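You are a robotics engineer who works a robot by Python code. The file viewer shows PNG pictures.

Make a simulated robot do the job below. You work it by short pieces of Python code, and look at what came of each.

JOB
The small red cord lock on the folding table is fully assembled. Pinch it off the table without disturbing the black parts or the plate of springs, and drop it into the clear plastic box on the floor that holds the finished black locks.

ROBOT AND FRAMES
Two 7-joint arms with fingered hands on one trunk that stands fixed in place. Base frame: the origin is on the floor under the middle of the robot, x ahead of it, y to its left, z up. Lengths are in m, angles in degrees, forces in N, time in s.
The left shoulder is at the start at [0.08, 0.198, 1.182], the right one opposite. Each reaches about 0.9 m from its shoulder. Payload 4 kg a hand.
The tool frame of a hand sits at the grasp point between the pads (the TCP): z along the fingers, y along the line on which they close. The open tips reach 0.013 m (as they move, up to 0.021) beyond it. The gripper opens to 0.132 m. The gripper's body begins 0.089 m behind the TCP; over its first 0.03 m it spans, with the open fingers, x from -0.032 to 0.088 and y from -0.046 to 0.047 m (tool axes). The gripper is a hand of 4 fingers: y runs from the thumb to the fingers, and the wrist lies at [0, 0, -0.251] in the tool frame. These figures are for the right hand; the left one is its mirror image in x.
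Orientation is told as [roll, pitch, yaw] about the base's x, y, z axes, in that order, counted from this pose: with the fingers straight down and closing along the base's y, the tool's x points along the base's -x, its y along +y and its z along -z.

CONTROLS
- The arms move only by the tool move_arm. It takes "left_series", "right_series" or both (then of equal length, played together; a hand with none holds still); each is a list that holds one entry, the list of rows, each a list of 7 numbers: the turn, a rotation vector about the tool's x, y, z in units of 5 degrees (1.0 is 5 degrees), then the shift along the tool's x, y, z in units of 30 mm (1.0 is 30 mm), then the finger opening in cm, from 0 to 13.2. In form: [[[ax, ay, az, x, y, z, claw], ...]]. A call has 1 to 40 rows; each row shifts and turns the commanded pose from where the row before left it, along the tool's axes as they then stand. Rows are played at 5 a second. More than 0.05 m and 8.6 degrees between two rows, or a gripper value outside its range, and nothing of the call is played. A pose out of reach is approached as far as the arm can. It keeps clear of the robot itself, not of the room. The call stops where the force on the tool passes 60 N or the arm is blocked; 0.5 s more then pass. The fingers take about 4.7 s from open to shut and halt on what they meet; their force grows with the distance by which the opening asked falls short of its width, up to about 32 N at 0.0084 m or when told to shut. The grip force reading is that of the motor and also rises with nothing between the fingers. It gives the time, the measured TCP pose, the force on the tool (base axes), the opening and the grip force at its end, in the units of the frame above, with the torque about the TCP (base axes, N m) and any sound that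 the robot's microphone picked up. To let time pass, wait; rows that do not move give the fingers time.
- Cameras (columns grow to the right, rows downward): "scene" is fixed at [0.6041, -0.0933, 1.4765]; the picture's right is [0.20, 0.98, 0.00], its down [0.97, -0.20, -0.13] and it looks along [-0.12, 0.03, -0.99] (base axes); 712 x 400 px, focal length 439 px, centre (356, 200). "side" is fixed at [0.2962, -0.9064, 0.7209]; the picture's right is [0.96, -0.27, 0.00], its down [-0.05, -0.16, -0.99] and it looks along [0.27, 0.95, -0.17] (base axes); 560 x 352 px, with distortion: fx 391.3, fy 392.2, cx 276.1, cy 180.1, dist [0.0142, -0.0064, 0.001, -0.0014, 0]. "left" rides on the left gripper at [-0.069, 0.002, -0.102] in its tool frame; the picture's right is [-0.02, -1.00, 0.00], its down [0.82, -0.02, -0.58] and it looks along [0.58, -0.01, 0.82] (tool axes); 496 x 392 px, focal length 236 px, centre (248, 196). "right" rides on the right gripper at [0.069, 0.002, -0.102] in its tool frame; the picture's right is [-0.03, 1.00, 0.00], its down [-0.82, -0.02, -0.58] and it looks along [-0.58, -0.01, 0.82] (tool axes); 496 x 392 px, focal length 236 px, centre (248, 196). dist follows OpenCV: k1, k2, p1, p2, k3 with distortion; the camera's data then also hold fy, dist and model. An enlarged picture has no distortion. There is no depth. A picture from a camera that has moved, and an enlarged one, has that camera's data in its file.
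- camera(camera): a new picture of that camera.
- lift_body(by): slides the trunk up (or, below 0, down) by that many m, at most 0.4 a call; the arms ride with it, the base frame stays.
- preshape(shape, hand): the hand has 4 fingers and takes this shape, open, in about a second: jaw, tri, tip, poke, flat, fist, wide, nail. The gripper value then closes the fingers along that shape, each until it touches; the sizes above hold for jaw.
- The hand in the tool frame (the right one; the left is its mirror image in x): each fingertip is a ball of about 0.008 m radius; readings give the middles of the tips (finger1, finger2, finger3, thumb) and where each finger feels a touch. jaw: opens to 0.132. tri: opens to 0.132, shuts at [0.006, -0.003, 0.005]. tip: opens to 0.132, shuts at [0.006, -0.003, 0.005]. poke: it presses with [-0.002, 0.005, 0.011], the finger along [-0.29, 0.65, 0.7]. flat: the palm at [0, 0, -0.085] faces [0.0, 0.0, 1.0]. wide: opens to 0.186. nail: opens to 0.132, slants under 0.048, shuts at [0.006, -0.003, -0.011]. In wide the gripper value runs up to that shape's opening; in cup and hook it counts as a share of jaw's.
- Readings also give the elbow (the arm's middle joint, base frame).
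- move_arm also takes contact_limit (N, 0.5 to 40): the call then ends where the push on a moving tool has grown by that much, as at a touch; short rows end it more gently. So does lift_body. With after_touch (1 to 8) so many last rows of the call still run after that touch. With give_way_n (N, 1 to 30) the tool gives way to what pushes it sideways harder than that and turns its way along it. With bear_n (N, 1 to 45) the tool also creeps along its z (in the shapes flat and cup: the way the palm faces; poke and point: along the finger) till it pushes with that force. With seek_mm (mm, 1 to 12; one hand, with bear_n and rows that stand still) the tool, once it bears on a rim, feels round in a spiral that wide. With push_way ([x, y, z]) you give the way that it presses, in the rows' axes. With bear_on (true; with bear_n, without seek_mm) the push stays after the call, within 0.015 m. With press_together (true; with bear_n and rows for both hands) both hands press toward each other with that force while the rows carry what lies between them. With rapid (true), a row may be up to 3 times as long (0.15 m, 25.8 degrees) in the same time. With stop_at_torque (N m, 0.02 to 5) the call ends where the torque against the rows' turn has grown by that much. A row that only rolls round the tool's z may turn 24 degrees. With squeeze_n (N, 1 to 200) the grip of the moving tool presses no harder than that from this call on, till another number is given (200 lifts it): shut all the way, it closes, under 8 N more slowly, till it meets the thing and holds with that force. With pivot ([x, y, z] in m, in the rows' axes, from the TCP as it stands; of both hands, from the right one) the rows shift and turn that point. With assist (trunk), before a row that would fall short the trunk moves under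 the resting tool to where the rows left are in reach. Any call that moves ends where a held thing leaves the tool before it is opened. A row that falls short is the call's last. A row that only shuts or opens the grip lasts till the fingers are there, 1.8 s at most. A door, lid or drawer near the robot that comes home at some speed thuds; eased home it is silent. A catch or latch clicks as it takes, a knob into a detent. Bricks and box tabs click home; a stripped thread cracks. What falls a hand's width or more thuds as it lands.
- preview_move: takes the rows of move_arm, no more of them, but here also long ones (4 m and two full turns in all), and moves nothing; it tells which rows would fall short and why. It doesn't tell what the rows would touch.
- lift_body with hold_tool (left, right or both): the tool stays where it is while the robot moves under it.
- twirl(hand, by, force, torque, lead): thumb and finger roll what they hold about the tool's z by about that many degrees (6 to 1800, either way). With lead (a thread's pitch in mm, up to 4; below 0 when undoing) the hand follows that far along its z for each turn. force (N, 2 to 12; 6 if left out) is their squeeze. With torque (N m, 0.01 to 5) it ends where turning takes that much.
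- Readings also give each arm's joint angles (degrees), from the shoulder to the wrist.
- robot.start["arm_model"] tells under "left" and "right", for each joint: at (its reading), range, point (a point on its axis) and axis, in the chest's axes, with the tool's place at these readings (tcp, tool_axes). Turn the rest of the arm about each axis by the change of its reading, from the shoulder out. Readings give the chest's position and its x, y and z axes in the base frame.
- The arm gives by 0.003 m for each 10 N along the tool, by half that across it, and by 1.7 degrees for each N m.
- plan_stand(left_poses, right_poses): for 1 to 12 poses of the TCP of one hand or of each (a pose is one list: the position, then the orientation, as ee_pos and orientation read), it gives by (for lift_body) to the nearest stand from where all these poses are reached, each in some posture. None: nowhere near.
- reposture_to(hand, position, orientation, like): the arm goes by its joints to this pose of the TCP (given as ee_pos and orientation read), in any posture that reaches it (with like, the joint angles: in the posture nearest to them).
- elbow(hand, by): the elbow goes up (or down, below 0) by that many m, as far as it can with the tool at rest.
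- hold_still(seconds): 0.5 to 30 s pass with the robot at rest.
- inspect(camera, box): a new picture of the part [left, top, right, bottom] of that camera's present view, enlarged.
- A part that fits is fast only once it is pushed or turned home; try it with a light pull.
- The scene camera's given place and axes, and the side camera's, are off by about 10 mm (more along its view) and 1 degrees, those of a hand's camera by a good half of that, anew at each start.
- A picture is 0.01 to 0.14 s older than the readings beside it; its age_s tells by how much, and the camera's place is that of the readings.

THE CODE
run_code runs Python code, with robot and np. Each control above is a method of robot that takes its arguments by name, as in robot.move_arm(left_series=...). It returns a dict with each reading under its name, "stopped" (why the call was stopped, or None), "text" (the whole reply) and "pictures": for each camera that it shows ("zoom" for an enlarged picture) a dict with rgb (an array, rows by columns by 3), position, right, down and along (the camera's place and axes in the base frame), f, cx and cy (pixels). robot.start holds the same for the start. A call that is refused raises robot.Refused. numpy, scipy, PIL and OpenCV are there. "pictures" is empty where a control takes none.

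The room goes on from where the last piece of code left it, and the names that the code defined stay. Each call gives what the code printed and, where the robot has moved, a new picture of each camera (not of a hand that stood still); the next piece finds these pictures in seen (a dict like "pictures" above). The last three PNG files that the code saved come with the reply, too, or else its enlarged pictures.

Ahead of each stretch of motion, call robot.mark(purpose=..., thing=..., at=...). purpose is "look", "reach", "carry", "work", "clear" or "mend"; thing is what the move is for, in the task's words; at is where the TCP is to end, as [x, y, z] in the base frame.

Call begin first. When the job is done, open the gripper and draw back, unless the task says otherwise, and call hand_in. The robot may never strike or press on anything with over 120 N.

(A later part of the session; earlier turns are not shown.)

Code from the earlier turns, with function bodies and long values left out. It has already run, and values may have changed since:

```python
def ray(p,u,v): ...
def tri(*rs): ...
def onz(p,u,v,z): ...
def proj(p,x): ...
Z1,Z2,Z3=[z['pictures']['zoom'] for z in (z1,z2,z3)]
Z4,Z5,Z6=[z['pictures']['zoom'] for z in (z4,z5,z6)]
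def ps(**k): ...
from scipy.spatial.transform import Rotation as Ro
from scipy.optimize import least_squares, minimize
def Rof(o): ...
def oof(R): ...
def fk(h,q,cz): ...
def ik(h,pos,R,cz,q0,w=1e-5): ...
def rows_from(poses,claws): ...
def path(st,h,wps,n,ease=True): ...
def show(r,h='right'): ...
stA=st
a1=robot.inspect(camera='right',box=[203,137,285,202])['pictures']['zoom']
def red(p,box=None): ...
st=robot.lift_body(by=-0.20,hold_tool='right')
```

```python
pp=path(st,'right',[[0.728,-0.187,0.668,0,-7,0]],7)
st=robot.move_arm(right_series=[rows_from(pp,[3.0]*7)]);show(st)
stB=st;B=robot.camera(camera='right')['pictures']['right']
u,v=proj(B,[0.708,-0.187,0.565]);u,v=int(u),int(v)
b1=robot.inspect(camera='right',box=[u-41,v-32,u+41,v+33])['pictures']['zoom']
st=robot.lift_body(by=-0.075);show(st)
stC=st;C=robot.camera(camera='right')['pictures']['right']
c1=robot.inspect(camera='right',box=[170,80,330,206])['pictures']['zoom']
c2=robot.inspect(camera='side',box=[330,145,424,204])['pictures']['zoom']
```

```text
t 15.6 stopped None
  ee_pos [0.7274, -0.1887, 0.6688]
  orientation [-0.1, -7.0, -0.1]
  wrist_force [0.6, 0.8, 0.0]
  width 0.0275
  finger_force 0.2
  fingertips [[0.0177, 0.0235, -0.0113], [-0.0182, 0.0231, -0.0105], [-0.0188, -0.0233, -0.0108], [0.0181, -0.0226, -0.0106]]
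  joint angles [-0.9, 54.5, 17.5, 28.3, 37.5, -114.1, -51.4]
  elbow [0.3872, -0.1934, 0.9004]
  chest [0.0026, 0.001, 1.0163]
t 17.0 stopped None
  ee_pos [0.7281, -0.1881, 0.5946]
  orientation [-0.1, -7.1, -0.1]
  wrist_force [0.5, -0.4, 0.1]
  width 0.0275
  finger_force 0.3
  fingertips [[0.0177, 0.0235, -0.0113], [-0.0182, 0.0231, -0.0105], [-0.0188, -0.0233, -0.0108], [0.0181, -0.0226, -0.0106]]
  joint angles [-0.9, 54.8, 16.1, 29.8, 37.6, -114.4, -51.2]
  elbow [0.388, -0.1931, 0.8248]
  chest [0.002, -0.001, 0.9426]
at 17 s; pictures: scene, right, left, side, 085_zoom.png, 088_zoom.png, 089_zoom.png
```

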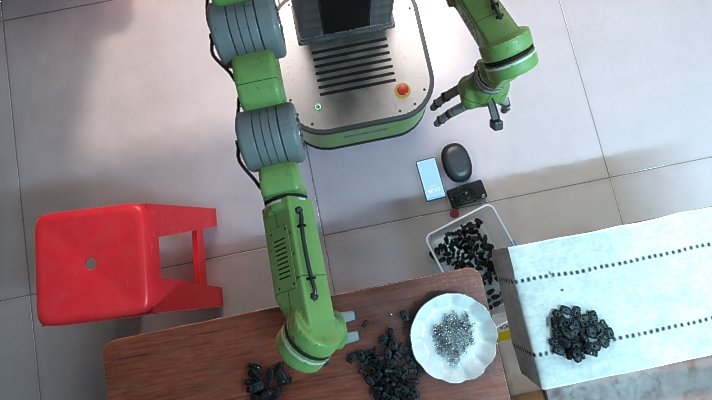

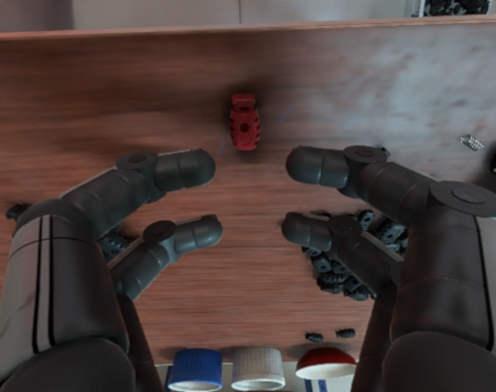

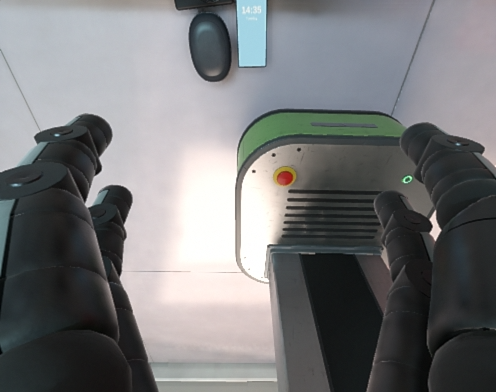

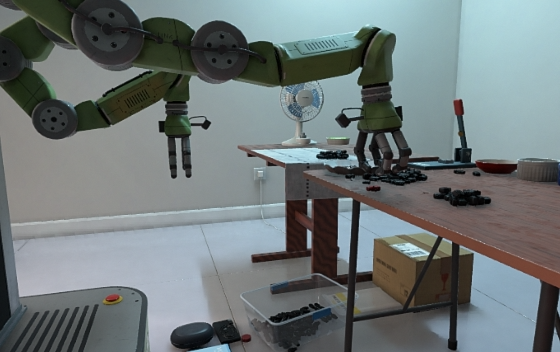

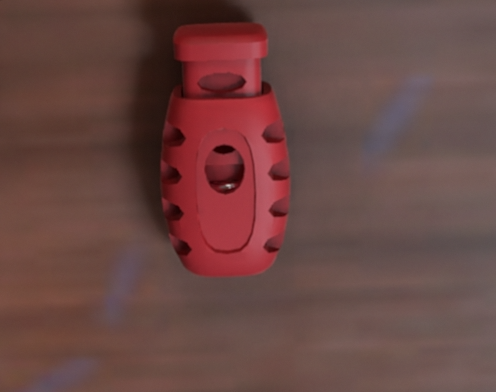

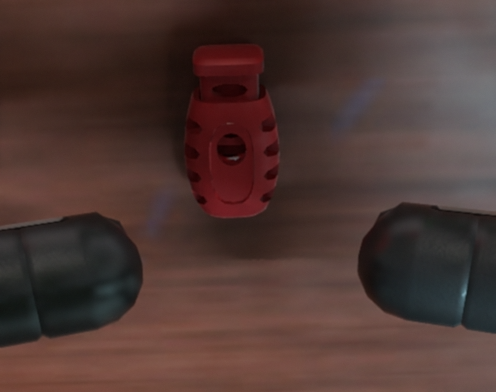

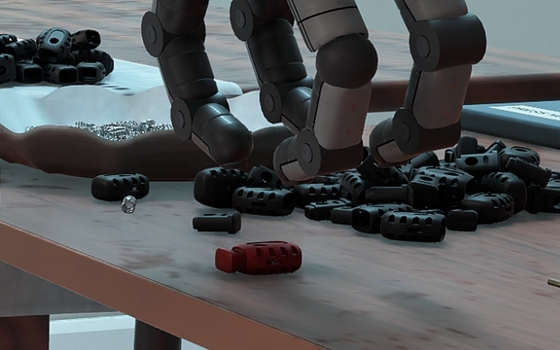

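```python
print('hole',tri(ray(a1,245,223),ray(b1,224,169),ray(c1,231,147)))
Rc=Rof(st['right_orientation']);pc=np.array(st['right_ee_pos'])
tips=[pc+Rc@np.array(t) for t in st['right_fingertips']]
for t in tips: print(t.round(4),proj(c1,t),proj(C,t),'r px',round(c1['f']*0.008/((t-c1['position'])@c1['along']),1),'side',proj(c2,t))
# small bundle fit: mount error of the hand camera + hole position
obs=[(Z5,robot.start,(234,222)),(a1,stA,(245,223)),(b1,stB,(224,169)),(c1,stC,(231,147))]
def adj(p,s,x):
    R=Rof(s['right_orientation']);D=R@Ro.from_rotvec(x[3:6]).as_matrix()@R.T
    q=dict(p);q['position']=p['position']+R@x[:3]
    for k in ('right','down','along'): q[k]=D@p[k]
    return q
def perr(p,uv,X):
    o,d=ray(p,*uv);return np.cross(X-o,d)
def f(x):
    r=[x[:3]/0.004,x[3:6]/0.008]
    for p,s,uv in obs: r.append(perr(adj(p,s,x),uv,x[6:9])/(0.002 if p is Z5 else 0.0008))
    r.append(perr(adj(c1,stC,x),(417,263),tips[0])/0.0006);r.append(perr(adj(c1,stC,x),(85,273),tips[3])/0.0006)
    r.append(perr(adj(C,stC,x),(297,228),tips[1])/0.001);r.append(perr(adj(C,stC,x),(207,231),tips[2])/0.001)
    return np.concatenate(r)
s=least_squares(f,np.r_[np.zeros(6),0.71,-0.187,0.57]);xc=s.x;print(xc.round(4),s.cost)
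c1a=adj(c1,stC,xc);b1a=adj(b1,stB,xc)
zc=xc[8]-0.0055
for uv in [(185,150),(281,147),(228,50),(235,214)]: print(onz(c1a,*uv,zc))
for uv in [(161,177),(291,173),(221,28),(228,274)]: print(onz(b1a,*uv,zc))
```

```text
hole (array([ 0.7027, -0.1895,  0.5716]), [0.0003, 0.0008, 0.0005])
[ 0.7092 -0.1645  0.6036] [402.5 288.3] [299.8 172.8] r px 56.1 side [228.6 147.1]
[ 0.7449 -0.165   0.6072] [378.2 468.2] [292.  230.8] r px 46.5 side [318.4 133.5]
[ 0.7454 -0.2114  0.6077] [109.3 477.1] [205.3 233.7] r px 46.3 side [391.5 149.7]
[ 0.7088 -0.2106  0.6029] [ 81.  290.7] [196.1 173.5] r px 55.5 side [294.6 167.4]
[-0.0041 -0.0017  0.0015 -0.0038  0.0008  0.0019  0.7072 -0.1908  0.5697] 2.3134221168496194
[ 0.7103 -0.1988  0.5642]
[ 0.7102 -0.1816  0.5642]
[ 0.693  -0.1904  0.5642]
[ 0.7237 -0.1903  0.5642]
[ 0.7095 -0.1997  0.5642]
[ 0.7095 -0.1827  0.5642]
[ 0.6925 -0.1912  0.5642]
[ 0.7222 -0.1914  0.5642]
at 17 s; pictures: none, as the robot has not moved
```

```python
mid=(tips[0]+tips[3])/2
tgt=pc+np.array([0.7095,-0.1903,0.5715])-mid;print(tgt)
robot.mark(purpose='reach',thing='red cord lock',at=[float(x) for x in tgt-[0,0,0.004]])
pp=path(st,'right',[list(tgt)+[0,-7,0]],5)
st=robot.move_arm(right_series=[rows_from(pp,[3.0]*5)],contact_limit=3);show(st)
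d1=robot.inspect(camera='right',box=[170,100,330,226])['pictures']['zoom']
d2=robot.inspect(camera='side',box=[330,150,424,209])['pictures']['zoom']
```

```text
[ 0.72861523 -0.19080247  0.56284723]
t 18.7 stopped None
  ee_pos [0.7273, -0.1907, 0.5628]
  orientation [-0.2, -6.8, 0.4]
  wrist_force [-0.2, 0.2, 1.1]
  width 0.0275
  finger_force 0.1
  fingertips [[0.0177, 0.0235, -0.0113], [-0.0182, 0.0231, -0.0105], [-0.0188, -0.0233, -0.0108], [0.0181, -0.0226, -0.0106]]
  joint angles [-0.6, 55.9, 11.5, 28.7, 34.6, -108.3, -55.1]
  elbow [0.3885, -0.1949, 0.8152]
  chest [0.0022, -0.0011, 0.9425]
at 19 s; pictures: scene, right, side, 092_zoom.png, 093_zoom.png
```

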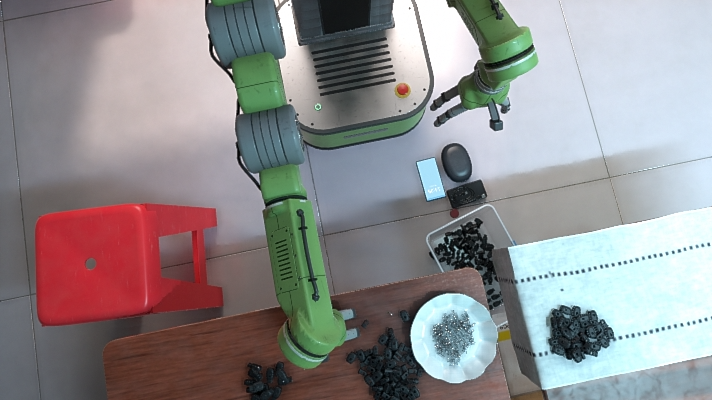

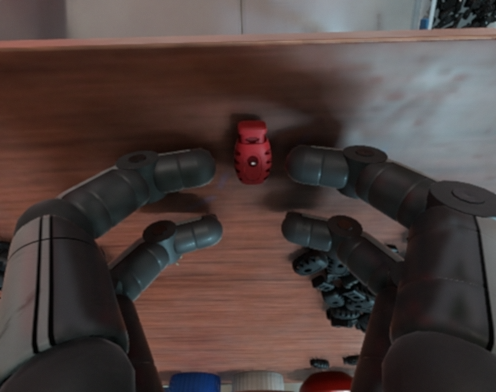

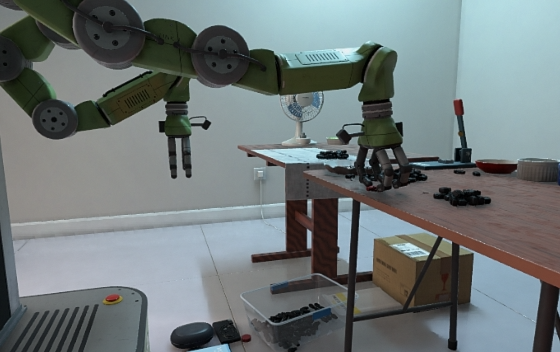

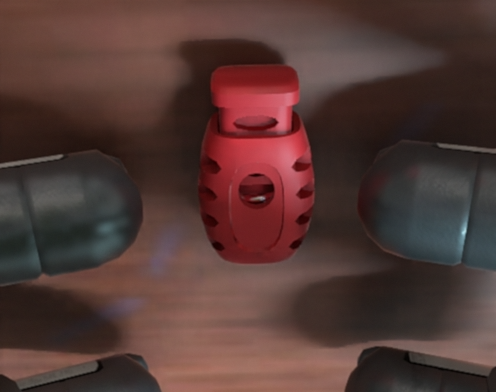

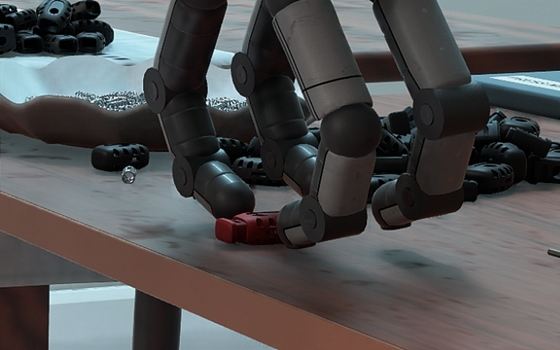

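```python
d1a=adj(d1,st,xc)
L=(onz(d1a,198,199,zc)+onz(d1a,314,196,zc))/2
Rc=Rof(st['right_orientation']);pc=np.array(st['right_ee_pos'])
tips=[pc+Rc@np.array(t) for t in st['right_fingertips']];mid=(tips[0]+tips[3])/2
print(L,mid)
d=L-mid;d[0]-=0.0007;d[2]=-0.002;d=np.clip(d,-0.003,0.003)
rows=[[0,0,0]+[float(x) for x in Rc.T@d/0.03]+[3.0]]+[[0,0,0,0,0,0,3.0]]*4
st=robot.move_arm(right_series=[rows],bear_n=3);show(st);print(st['text'][-420:])
e1=robot.inspect(camera='right',box=[170,100,330,226])['pictures']['zoom']
e2=robot.inspect(camera='side',box=[330,150,424,209])['pictures']['zoom']
```

```text
[ 0.71195 -0.1892   0.5642 ] [ 0.70822664 -0.19034493  0.57155192]
t 20.0 stopped None
  ee_pos [0.7296, -0.1891, 0.5599]
  orientation [0.1, -6.8, 0.4]
  wrist_force [-1.6, 0.1, 2.6]
  width 0.0298
  finger_force 0.1
  fingertips [[0.0177, 0.0235, -0.0113], [-0.0182, 0.0231, -0.0105], [-0.0188, -0.0233, -0.0108], [0.0181, -0.0226, -0.0106]]
  joint angles [-0.7, 58.7, 8.6, 26.9, 33.3, -105.6, -56.3]
  elbow [0.392, -0.1959, 0.8232]
  chest [0.0017, -0.0009, 0.9426]
26, -0.0106]]
right_touch: [[0.0243, 0.0174, -0.0023], -, -, [0.0222, -0.0167, -0.0038]]
right_joint angles: [-0.7, 58.7, 8.6, 26.9, 33.3, -105.6, -56.3]
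right_elbow: [0.392, -0.1959, 0.8232]
right joints allow a turn about the tool's z of: [230.0, -110.0]
trunk travel left (down, up): [-0.35, 0.49]
chest position: [0.0017, -0.0009, 0.9426]
chest axes: [[1.0, 0.0, -0.0018], [0.0, 1.0, -0.0002], [0.0018, 0.0002, 1.0]]
at 20 s; pictures: scene, right, side, 096_zoom.png, 097_zoom.png
```

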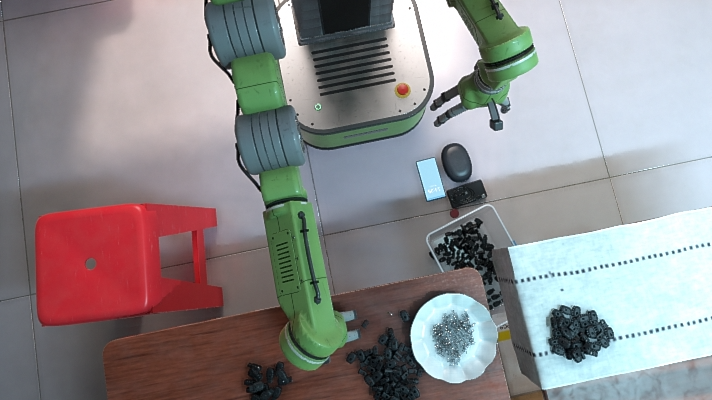

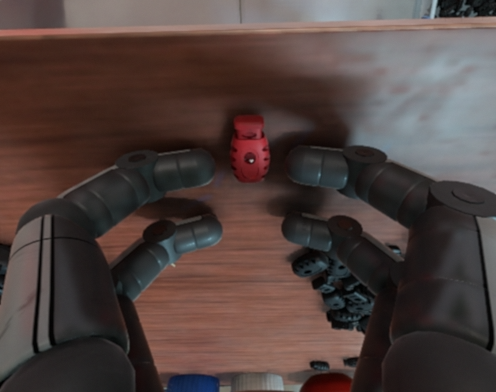

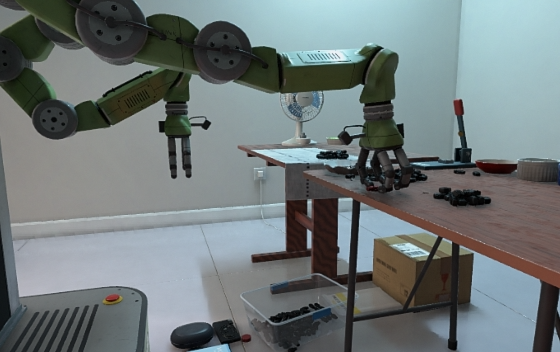

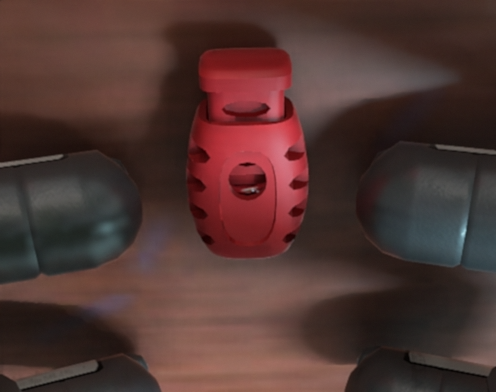

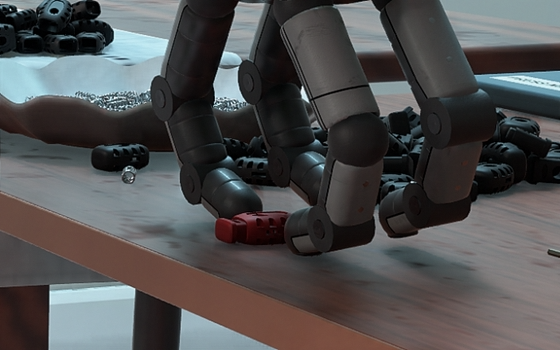

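```python
st=robot.move_arm(right_series=[[[0,0,0,0,0,0,0.0]]*3],bear_n=3,squeeze_n=5);show(st);print(st['text'][-520:])
e1=robot.inspect(camera='right',box=[170,100,330,226])['pictures']['zoom']
e2=robot.inspect(camera='side',box=[330,150,424,209])['pictures']['zoom']
```

```text
t 22.0 stopped None
  ee_pos [0.731, -0.1894, 0.5589]
  orientation [-0.2, -6.8, 0.3]
  wrist_force [0.1, -0.5, 3.7]
  width 0.0076
  finger_force 5.5
  fingertips [[0.0177, 0.0121, -0.0113], [-0.0179, 0.0065, -0.0115], [-0.0175, -0.0064, -0.0124], [0.0182, -0.0148, -0.0118]]
  joint angles [-0.7, 58.8, 8.4, 26.8, 33.2, -105.5, -56.4]
  elbow [0.3952, -0.1946, 0.8251]
  chest [0.0018, -0.001, 0.9426]
 [[0.0177, 0.0121, -0.0113], [-0.0179, 0.0065, -0.0115], [-0.0175, -0.0064, -0.0124], [0.0182, -0.0148, -0.0118]]
right_touch: [[0.0203, 0.0062, -0.0097], -, -, [0.0202, -0.0087, -0.0092]]
right_joint angles: [-0.7, 58.8, 8.4, 26.8, 33.2, -105.5, -56.4]
right_elbow: [0.3952, -0.1946, 0.8251]
right joints allow a turn about the tool's z of: [230.0, -110.0]
trunk travel left (down, up): [-0.35, 0.49]
chest position: [0.0018, -0.001, 0.9426]
chest axes: [[1.0, 0.0, -0.0019], [0.0, 1.0, -0.0001], [0.0019, 0.0001, 1.0]]
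at 22 s; pictures: scene, right, side, 100_zoom.png, 101_zoom.png
```

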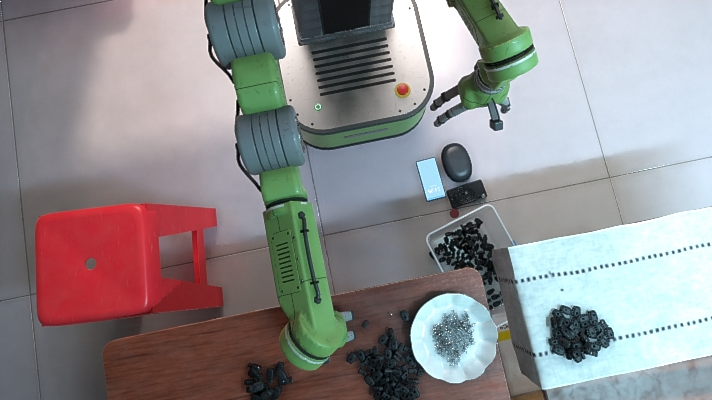

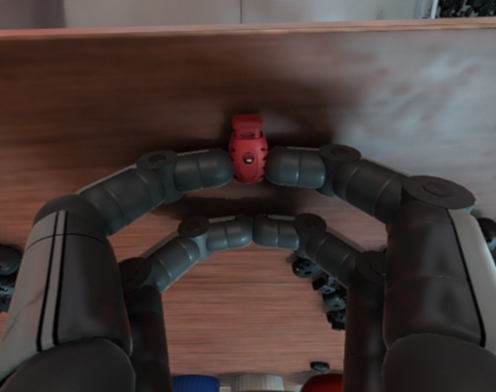

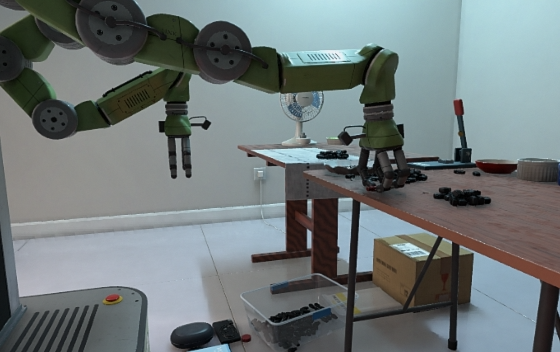

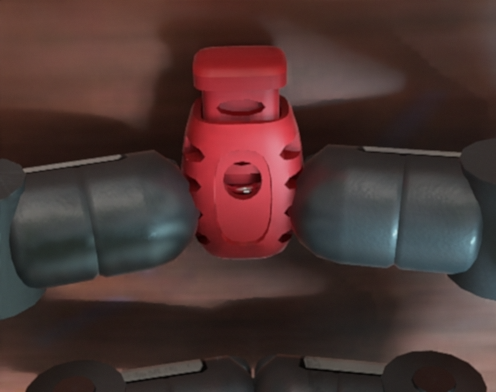

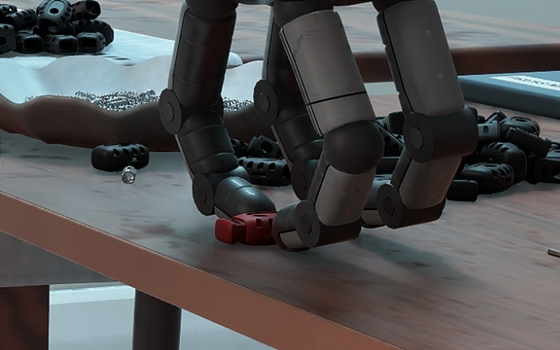

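```python
robot.mark(purpose='carry',thing='red cord lock',at=[0.635,0.235,0.12])
Rc=Rof(st['right_orientation'])
rows=[[0,0,0]+[float(x) for x in Rc.T@np.array([0,0,0.008])/0.03]+[0.0]]*5
st=robot.move_arm(right_series=[rows]);show(st);print(st.get('right_touch'))
e1=robot.inspect(camera='right',box=[170,100,330,226])['pictures']['zoom']
e2=robot.inspect(camera='side',box=[330,145,424,204])['pictures']['zoom']
```

```text
t 23.5 stopped None
  ee_pos [0.7298, -0.1902, 0.5967]
  orientation [0.0, -6.9, 0.4]
  wrist_force [-0.7, 0.0, -0.4]
  width 0.0068
  finger_force 5.0
  fingertips [[0.0177, 0.0121, -0.0113], [-0.0179, 0.0065, -0.0115], [-0.0175, -0.0064, -0.0124], [0.0181, -0.0144, -0.0112]]
  joint angles [-0.7, 56.8, 15.1, 27.7, 37.1, -113.2, -52.6]
  elbow [0.3884, -0.1934, 0.8326]
  chest [0.0022, -0.001, 0.9425]
[[0.0187, 0.0064, -0.011], None, None, [0.0192, -0.0093, -0.0104]]
at 23 s; pictures: scene, right, side, 104_zoom.png, 105_zoom.png
```

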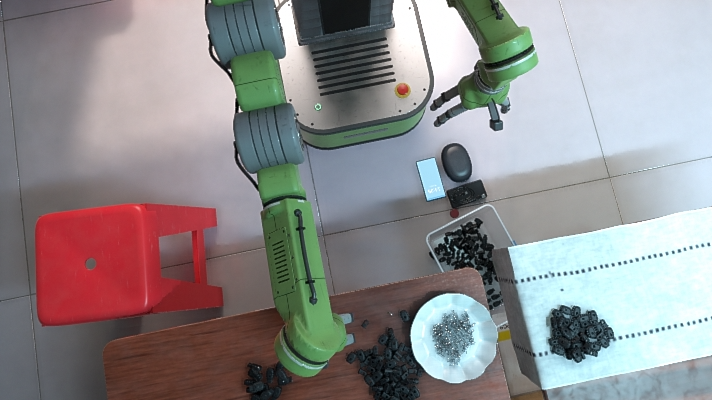

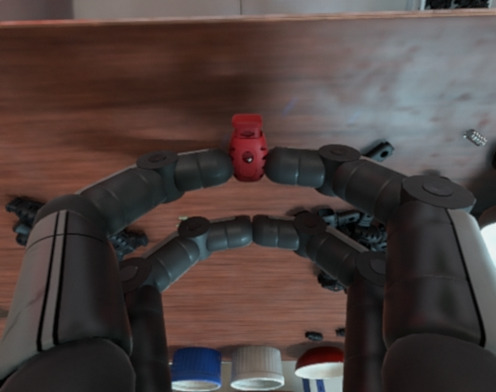

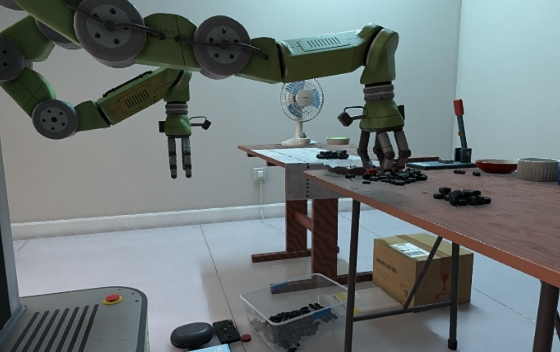

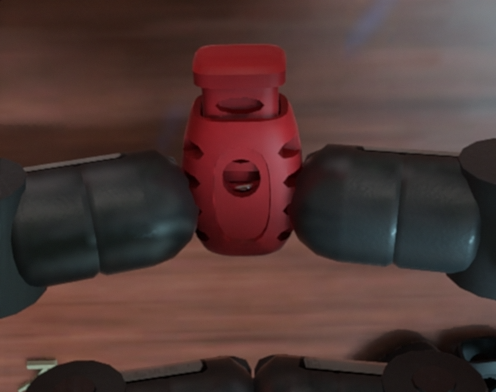

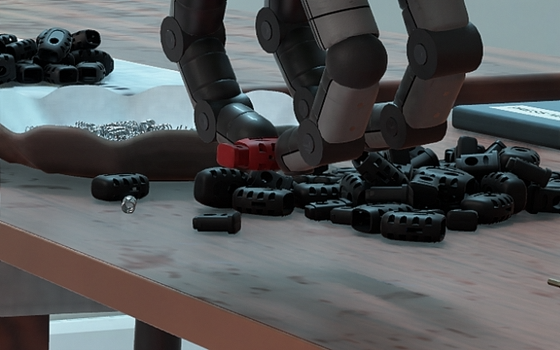

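```python
print(st['left_ee_pos'],st['left_orientation'],st['left_joint angles'],st['left_elbow'])
n=22
ppR=path(st,'right',[[0.625,-0.135,0.603,0,-12,7],[0.575,0.04,0.56,0,-25,26],[0.572,0.187,0.505,0,-35,38]],n)
rowsR=rows_from(ppR,[0.0]*n)
pl=np.array(st['left_ee_pos']);Rl=Rof(st['left_orientation']);shl=np.array([0.081,0.197,pl[2]])
t=np.clip(np.linspace(0,1,n+1)*1.25,0,1);t=3*t**2-2*t**3
ppL=[]
for a in t:
    Q=Ro.from_euler('z',32*a,degrees=True).as_matrix()
    ppL.append((shl+Q@(pl-shl)*(1+0.1*a),Q@Rl))
rowsL=rows_from(ppL,[13.2]*n)
print(ppL[-1][0])
print(np.array([p for p,_ in ppR]).round(3))
print(robot.preview_move(right_series=[rowsR],left_series=[rowsL])['text'])
# the last stretch, as it will stand to the trunk after 0.33 m of lowering
for fin in ([0.645,0.245,0.115,0,-40,38],[0.65,0.25,0.115,0,-45,38],[0.64,0.24,0.10,0,-42,38]):
    fk_=dict(right_ee_pos=ppR[-1][0],right_orientation=[0,-35,38])
    f2=list(fin);f2[2]+=0.335
    ex=path(fk_,'right',[f2],8)
    print(fin,robot.preview_move(right_series=[rowsR+rows_from(ex,[0.0]*8)],left_series=[rowsL+[[0,0,0,0,0,0,13.2]]*8])['text'].split('\n')[0])
```

```text
[0.3301, 0.2036, 0.5723] [0.1, 0.0, 0.0] [1.3, -56.6, 81.1, 93.5, 73.2, -162.9, 161.9] [0.0416, 0.1978, 0.7131]
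[0.30952644 0.34836001 0.5723    ]
[[ 0.73  -0.19   0.597]
 [ 0.72  -0.187  0.598]
 [ 0.706 -0.183  0.6  ]
 [ 0.689 -0.177  0.601]
 [ 0.671 -0.169  0.602]
 [ 0.652 -0.159  0.603]
 [ 0.635 -0.147  0.603]
 [ 0.623 -0.132  0.603]
 [ 0.612 -0.113  0.601]
 [ 0.602 -0.09   0.597]
 [ 0.593 -0.064  0.59 ]
 [ 0.586 -0.035  0.583]
 [ 0.58  -0.006  0.574]
 [ 0.576  0.022  0.566]
 [ 0.575  0.047  0.558]
 [ 0.574  0.071  0.55 ]
 [ 0.573  0.094  0.542]
 [ 0.573  0.116  0.534]
 [ 0.572  0.135  0.527]
 [ 0.572  0.152  0.52 ]
 [ 0.572  0.167  0.514]
 [ 0.572  0.178  0.509]
 [ 0.572  0.187  0.505]]
left hand would fall short: row 2, 3, 4, 5, 6, 7, 8, 9, 10, 11, 12, 13, 14, 15, 16 (row 2: the arm would meet the robot's body; short by 0.003 m and 1.0 degrees; the last pose is in reach with the trunk moved by 0.1 m; with assist the robot looks for a place from which the rows are in reach)
left fingertips at the last pose, as now bent (base frame): [[0.286, 0.421, 0.567], [0.255, 0.402, 0.567], [0.333, 0.276, 0.567], [0.364, 0.295, 0.567]]
right fingertips at the last pose, as now bent (base frame): [[0.549, 0.185, 0.505], [0.576, 0.197, 0.527], [0.583, 0.188, 0.527], [0.566, 0.163, 0.505]]
[0.645, 0.245, 0.115, 0, -40, 38] left hand would fall short: row 2, 3, 4, 5, 6, 7, 8, 9, 10, 11, 12, 13, 14, 15, 16 (row 2: the arm would meet the robot's body; short by 0.003 m and 1.0 degrees; the last pose is in reach with the trunk moved by 0.1 m; with assist the robot looks for a place from which the rows are in reach)
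[0.65, 0.25, 0.115, 0, -45, 38] left hand would fall short: row 2, 3, 4, 5, 6, 7, 8, 9, 10, 11, 12, 13, 14, 15, 16 (row 2: the arm would meet the robot's body; short by 0.003 m and 1.0 degrees; the last pose is in reach with the trunk moved by 0.1 m; with assist the robot looks for a place from which the rows are in reach)
[0.64, 0.24, 0.1, 0, -42, 38] left hand would fall short: row 2, 3, 4, 5, 6, 7, 8, 9, 10, 11, 12, 13, 14, 15, 16 (row 2: the arm would meet the robot's body; short by 0.003 m and 1.0 degrees; the last pose is in reach with the trunk moved by 0.1 m; with assist the robot looks for a place from which the rows are in reach)
at 23 s; pictures: scene, side
```

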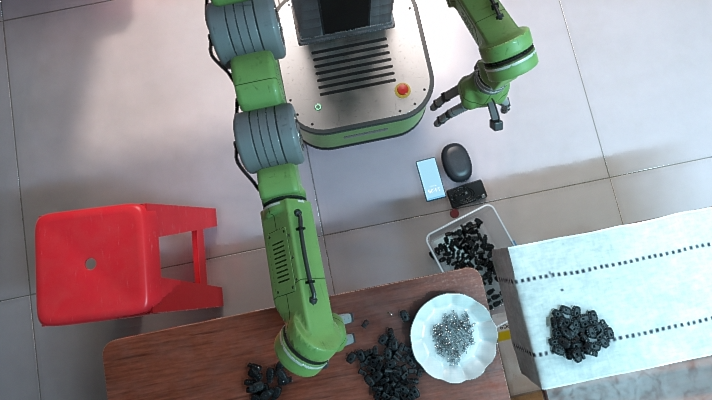

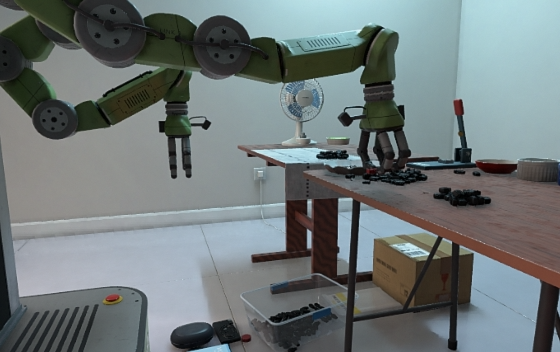

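```python
for wps in ([[0.39,0.40,0.572,0,0,30]],[[0.41,0.40,0.572,0,0,30]],[[0.375,0.25,0.572,0,0,9],[0.385,0.40,0.572,0,0,32]],[[0.39,0.25,0.572,0,0,9],[0.40,0.42,0.572,0,0,33]]):
    ppL=path(st,'left',wps,17);ppL+=[ppL[-1]]*(n-17)
    rowsL=rows_from(ppL,[13.2]*n)
    print(wps,robot.preview_move(right_series=[rowsR],left_series=[rowsL])['text'].split('\n')[0][:200])
for fin in ([0.645,0.245,0.115,0,-40,38],[0.65,0.25,0.115,0,-45,38],[0.64,0.24,0.10,0,-42,38],[0.635,0.235,0.11,0,-42,38]):
    f2=list(fin);f2[2]+=0.335
    ex=path(fk_,'right',[f2],8)
    print(fin,robot.preview_move(right_series=[rowsR+rows_from(ex,[0.0]*8)],left_series=[rowsL+[[0,0,0,0,0,0,13.2]]*8])['text'].split('\n')[0])
```

```text
[[0.39, 0.4, 0.572, 0, 0, 30]] left hand would fall short: row 1, 2, 3, 4, 5, 6, 7, 8, 9, 10, 11, 12, 13, 14, 15, 16, 17 (row 1: the arm would meet the robot's body; short by 0.004 m and 1.0 degrees; another posture of the arm reac
[[0.41, 0.4, 0.572, 0, 0, 30]] left hand would fall short: row 1, 2, 3, 4, 5, 6, 7, 8, 9, 10, 11, 12, 13, 14, 15, 16, 17 (row 1: the arm would meet the robot's body; short by 0.004 m and 1.0 degrees; another posture of the arm reac
[[0.375, 0.25, 0.572, 0, 0, 9], [0.385, 0.4, 0.572, 0, 0, 32]] left hand would fall short: row 1, 2, 3, 4, 5, 6, 7, 8, 9, 10, 11, 12, 13, 14, 15, 16, 17 (row 1: the arm would meet the robot's body; short by 0.003 m and 0.0 degrees; another posture of the arm reac
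[[0.39, 0.25, 0.572, 0, 0, 9], [0.4, 0.42, 0.572, 0, 0, 33]] left hand would fall short: row 1, 2, 3, 4, 5, 6, 7, 8, 9, 10, 11, 12, 13, 14, 15, 16, 17 (row 1: the arm would meet the robot's body; short by 0.004 m and 0.0 degrees; another posture of the arm reac
[0.645, 0.245, 0.115, 0, -40, 38] left hand would fall short: row 1, 2, 3, 4, 5, 6, 7, 8, 9, 10, 11, 12, 13, 14, 15, 16, 17 (row 1: the arm would meet the robot's body; short by 0.004 m and 0.0 degrees; another posture of the arm reaches the last pose; with assist the robot looks for a place from which the rows are in reach)
[0.65, 0.25, 0.115, 0, -45, 38] left hand would fall short: row 1, 2, 3, 4, 5, 6, 7, 8, 9, 10, 11, 12, 13, 14, 15, 16, 17 (row 1: the arm would meet the robot's body; short by 0.004 m and 0.0 degrees; another posture of the arm reaches the last pose; with assist the robot looks for a place from which the rows are in reach)
[0.64, 0.24, 0.1, 0, -42, 38] left hand would fall short: row 1, 2, 3, 4, 5, 6, 7, 8, 9, 10, 11, 12, 13, 14, 15, 16, 17 (row 1: the arm would meet the robot's body; short by 0.004 m and 0.0 degrees; another posture of the arm reaches the last pose; with assist the robot looks for a place from which the rows are in reach)
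[0.635, 0.235, 0.11, 0, -42, 38] left hand would fall short: row 1, 2, 3, 4, 5, 6, 7, 8, 9, 10, 11, 12, 13, 14, 15, 16, 17 (row 1: the arm would meet the robot's body; short by 0.004 m and 0.0 degrees; another posture of the arm reaches the last pose; with assist the robot looks for a place from which the rows are in reach)
at 23 s; pictures: scene, side
```

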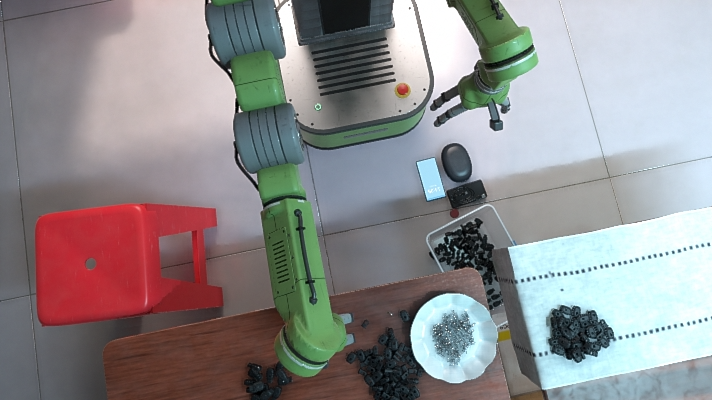

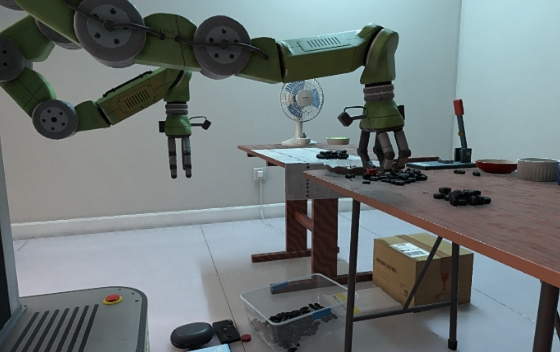

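```python
def pv(**k): return robot.preview_move(**k)['text'].split('\n')[0][:260]
print('R only',pv(right_series=[rowsR]))
for fin in ([0.645,0.245,0.115,0,-40,38],[0.635,0.235,0.11,0,-42,38]):
    f2=list(fin);f2[2]+=0.335
    ex=path(fk_,'right',[f2],8)
    print(fin,pv(right_series=[rowsR+rows_from(ex,[0.0]*8)]))
for d in ([0.1,0,0],[0.1,-0.01,0],[0.1,0,-0.03],[0.1,0,0.03],[0.1,0.02,0],[0.1,0.04,0],[0,0,-0.05],[0,0,0]):
    p_=path(st,'left',[list(pl+np.array(d)+[1e-5,0,0])+[0.1,0,0]],4,ease=False)
    print(d,pv(left_series=[rows_from(p_,[13.2]*4)]))
```

```text
R only every row is in reach
[0.645, 0.245, 0.115, 0, -40, 38] every row is in reach
[0.635, 0.235, 0.11, 0, -42, 38] every row is in reach
[0.1, 0, 0] every row is in reach
[0.1, -0.01, 0] every row is in reach
[0.1, 0, -0.03] every row is in reach
[0.1, 0, 0.03] every row is in reach
[0.1, 0.02, 0] left hand would fall short: row 1, 2, 3, 4 (row 1: the arm would meet the robot's body; short by 0.014 m and 0.0 degrees; another posture of the arm reaches the last pose; with assist the robot looks for a place from which the rows are in reach)
[0.1, 0.04, 0] left hand would fall short: row 1, 2, 3, 4 (row 1: the arm would meet the robot's body; short by 0.021 m and 0.0 degrees; another posture of the arm reaches the last pose; with assist the robot looks for a place from which the rows are in reach)
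[0, 0, -0.05] every row is in reach
[0, 0, 0] every row is in reach
at 23 s; pictures: scene, side
```

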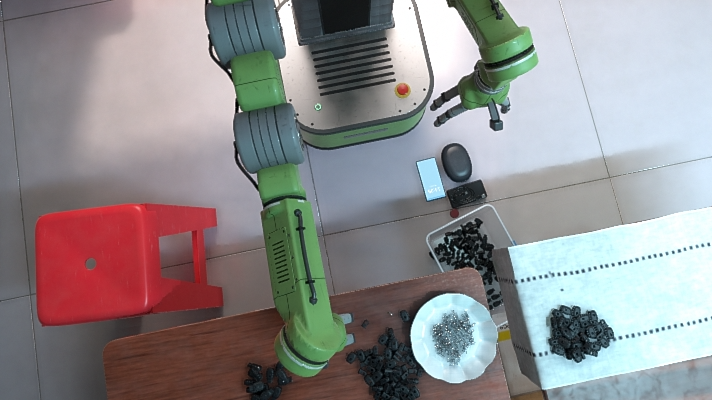

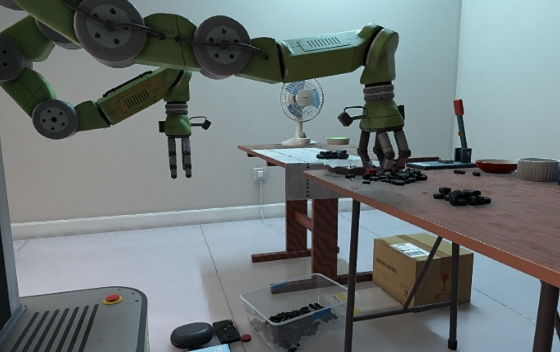

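```python
n=22
ppR=path(st,'right',[[0.625,-0.135,0.603,0,-12,7],[0.585,0.04,0.56,0,-23,25],[0.58,0.18,0.49,0,-32,37]],n)
rowsR=rows_from(ppR,[0.0]*n)
t_=pv(right_series=[rowsR]);print(t_);assert t_.startswith('every')
robot.mark(purpose='carry',thing='red cord lock',at=[0.64,0.24,0.12])
st=robot.move_arm(right_series=[rowsR]);show(st);print(st.get('right_touch'));print(st['left_ee_pos'],st['left_elbow'])
print(fk('right',st['right_joint angles'],st['chest position'][2])[2].round(3))
```

```text
every row is in reach
t 28.2 stopped None
  ee_pos [0.5817, 0.1816, 0.495]
  orientation [0.1, -32.0, 36.9]
  wrist_force [0.4, 1.1, -0.7]
  width 0.0068
  finger_force 5.2
  fingertips [[0.0177, 0.0121, -0.0113], [-0.0179, 0.0065, -0.0115], [-0.0175, -0.0064, -0.0124], [0.0181, -0.0144, -0.0112]]
  joint angles [-37.0, 15.9, 27.8, 58.1, 23.7, -82.4, -66.2]
  elbow [0.2298, -0.0815, 0.6786]
  chest [0.0015, 0.0011, 0.9382]
[[0.0187, 0.0067, -0.0106], None, None, [0.0197, -0.0092, -0.0103]]
[0.3297, 0.2044, 0.571] [0.0426, 0.198, 0.711]
[[ 0.08  -0.198  1.038]
 [ 0.08  -0.198  0.938]
 [ 0.117 -0.171  0.777]
 [ 0.231 -0.085  0.681]
 [ 0.313 -0.023  0.665]
 [ 0.475  0.099  0.708]
 [ 0.505  0.121  0.649]]
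at 28 s; pictures: scene, right, side
```

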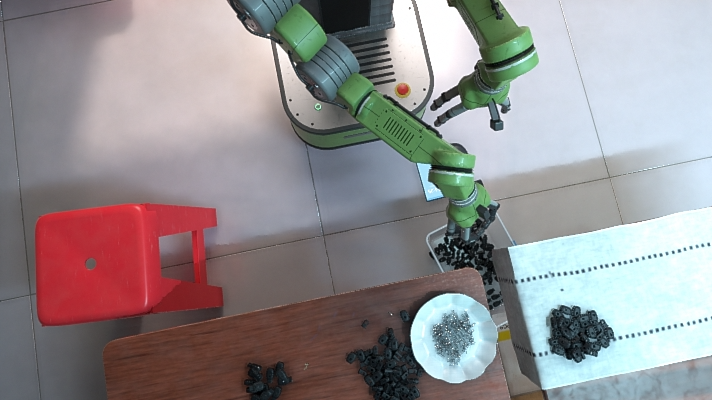

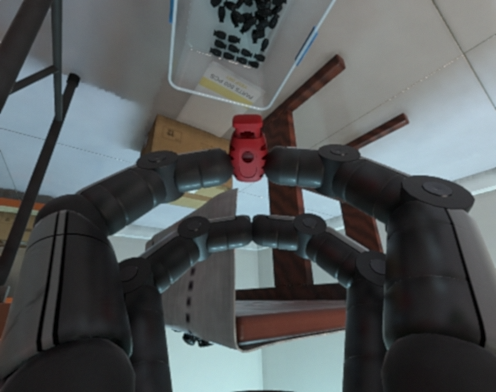

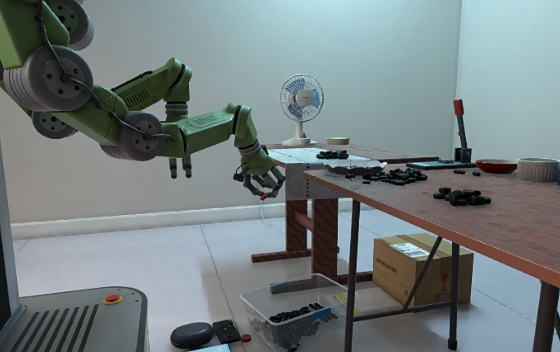

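```python
stF=st;F=dict(seen)
st=robot.lift_body(by=-0.32);show(st);print(st.get('right_touch'));print(st['left_ee_pos'],st['left_elbow'])
stG=st;G=robot.camera(camera='right')['pictures']['right']
g2=robot.inspect(camera='side',box=[200,230,380,343])['pictures']['zoom']
g3=robot.inspect(camera='scene',box=[380,170,580,282])['pictures']['zoom']
```

```text
t 32.5 stopped None
  ee_pos [0.581, 0.1812, 0.1742]
  orientation [0.1, -32.1, 36.9]
  wrist_force [-0.4, 0.7, -0.5]
  width 0.007
  finger_force 4.6
  fingertips [[0.0177, 0.0121, -0.0113], [-0.0179, 0.0065, -0.0115], [-0.0175, -0.0064, -0.0124], [0.0178, -0.0147, -0.0118]]
  joint angles [-36.9, 17.4, 23.5, 61.1, 24.0, -82.9, -66.2]
  elbow [0.2325, -0.0838, 0.364]
  chest [0.0011, -0.0008, 0.6228]
[[0.0189, 0.0077, -0.0105], None, None, [0.0193, -0.0077, -0.0113]]
[0.3306, 0.2021, 0.2521] [0.0414, 0.1963, 0.3925]
at 33 s; pictures: scene, right, left, side, 138_zoom.png, 139_zoom.png
```

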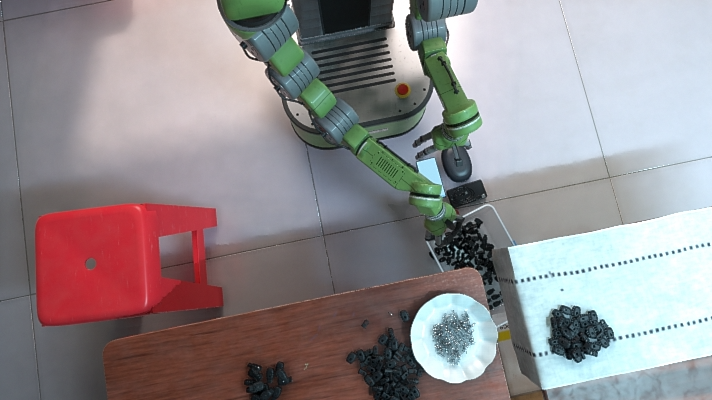

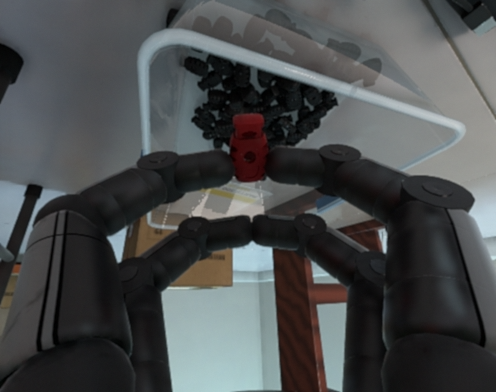

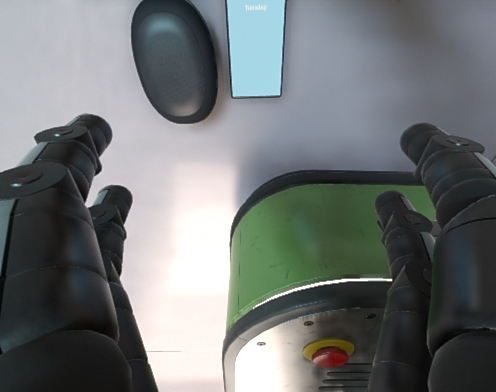

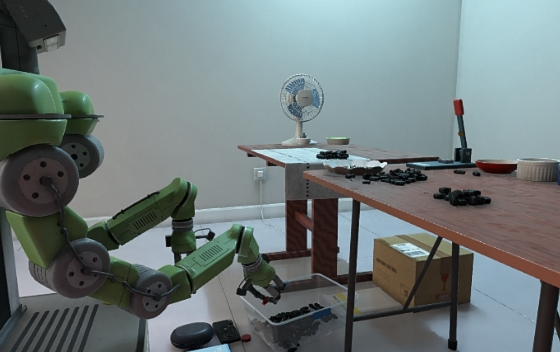

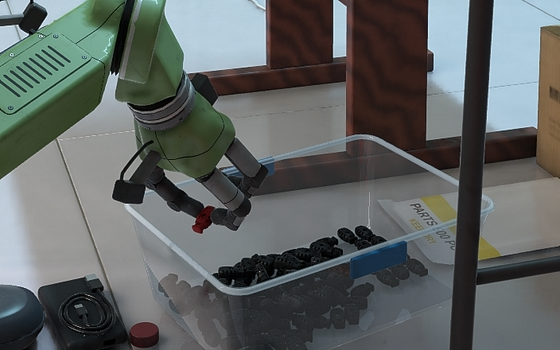

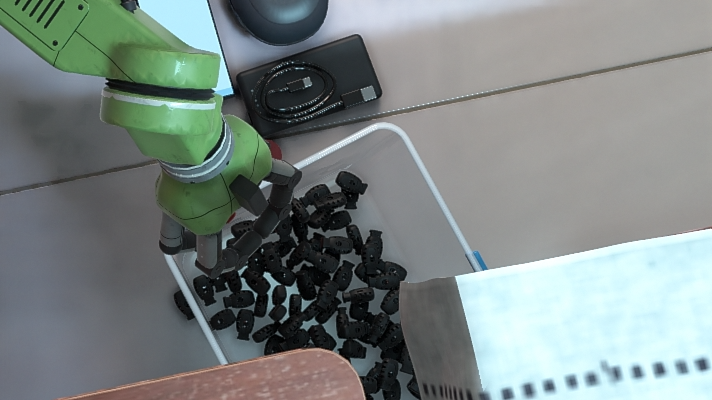

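```python
Ga=adj(G,st,xc);Fa=adj(F['right'],stF,xc)
print(tri(ray(Ga,152,42),ray(Z4,188,260)),tri(ray(Ga,152,42),ray(Z3,232,134)))
print(tri(ray(Ga,462,129),ray(Z4,74,157)),tri(ray(Ga,462,129),ray(Z3,380,59)))
print('far',tri(ray(Ga,151,226),ray(Fa,172,84)))
for z in (0.10,0.11):
    print(z,[onz(Ga,*uv,z) for uv in [(152,42),(300,75),(462,129),(146,140),(151,226)]],onz(Fa,267,108,z))
for fin in ([0.655,0.248,0.122,0,-42,38],[0.66,0.252,0.125,0,-44,38],[0.65,0.245,0.12,0,-40,38],[0.645,0.242,0.12,0,-38,38]):
    pp=path(st,'right',[fin],8);Rf=pp[-1][1];pf=pp[-1][0]
    print(fin,pv(right_series=[rows_from(pp,[0.0]*8)]),'lock',(pf+Rf@np.array([0.021,0,-0.01])).round(3),'cam',(pf+Rf@np.array([0.088,0,-0.089])).round(3))
```

```text
(array([0.5803, 0.1239, 0.1118]), [0.0017, 0.0017]) (array([0.5895, 0.1306, 0.1044]), [0.0059, 0.0059])
(array([0.5117, 0.2813, 0.1391]), [0.0005, 0.0005]) (array([0.5253, 0.3549, 0.1005]), [0.0062, 0.0062])
far (array([0.8949, 0.2102, 0.1166]), [0.0019, 0.0019])
0.1 [array([0.5915, 0.1251, 0.1   ]), array([0.5606, 0.2056, 0.1   ]), array([0.5194, 0.3581, 0.1   ]), array([0.6822, 0.1448, 0.1   ]), array([0.9566, 0.2226, 0.1   ])] [0.8453 0.4419 0.1   ]
0.11 [array([0.5837, 0.1243, 0.11  ]), array([0.5553, 0.1984, 0.11  ]), array([0.5174, 0.3387, 0.11  ]), array([0.6672, 0.1424, 0.11  ]), array([0.9197, 0.2141, 0.11  ])] [0.8374 0.4346 0.11  ]
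[0.655, 0.248, 0.122, 0, -42, 38] every row is in reach lock [0.637 0.234 0.115] cam [0.557 0.171 0.129]
[0.66, 0.252, 0.125, 0, -44, 38] every row is in reach lock [0.643 0.238 0.118] cam [0.561 0.175 0.128]
[0.65, 0.245, 0.12, 0, -40, 38] every row is in reach lock [0.632 0.231 0.114] cam [0.552 0.168 0.132]
[0.645, 0.242, 0.12, 0, -38, 38] every row is in reach lock [0.627 0.228 0.115] cam [0.547 0.166 0.136]
at 33 s; pictures: scene, side
```

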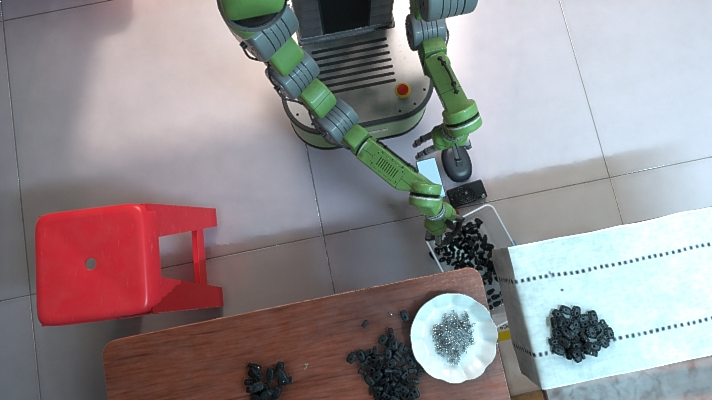

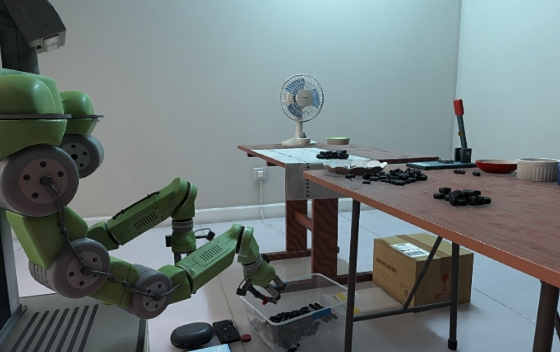

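```python
fin=[0.649,0.245,0.12,0,-39,38]
robot.mark(purpose='carry',thing='red cord lock',at=fin[:3])
pp=path(st,'right',[fin],9);rows=rows_from(pp,[0.0]*9)
t_=pv(right_series=[rows]);assert t_.startswith('every'),t_
st=robot.move_arm(right_series=[rows]);show(st);print(st.get('right_touch'))
g2=robot.inspect(camera='side',box=[200,230,380,343])['pictures']['zoom']
g3=robot.inspect(camera='scene',box=[380,170,580,282])['pictures']['zoom']
```

```text
t 34.7 stopped None
  ee_pos [0.6492, 0.2435, 0.1174]
  orientation [0.0, -38.8, 38.0]
  wrist_force [0.0, 0.5, -0.5]
  width 0.0069
  finger_force 4.8
  fingertips [[0.0177, 0.0121, -0.0113], [-0.0179, 0.0065, -0.0115], [-0.0175, -0.0064, -0.0124], [0.0185, -0.0138, -0.0113]]
  joint angles [-37.8, 50.1, -2.3, 27.1, 10.8, -41.8, -79.4]
  elbow [0.3013, -0.028, 0.4293]
  chest [0.0013, -0.0005, 0.6227]
[[0.0191, 0.0078, -0.0104], None, None, [0.0189, -0.009, -0.0106]]
at 35 s; pictures: scene, right, side, 148_zoom.png, 149_zoom.png
```

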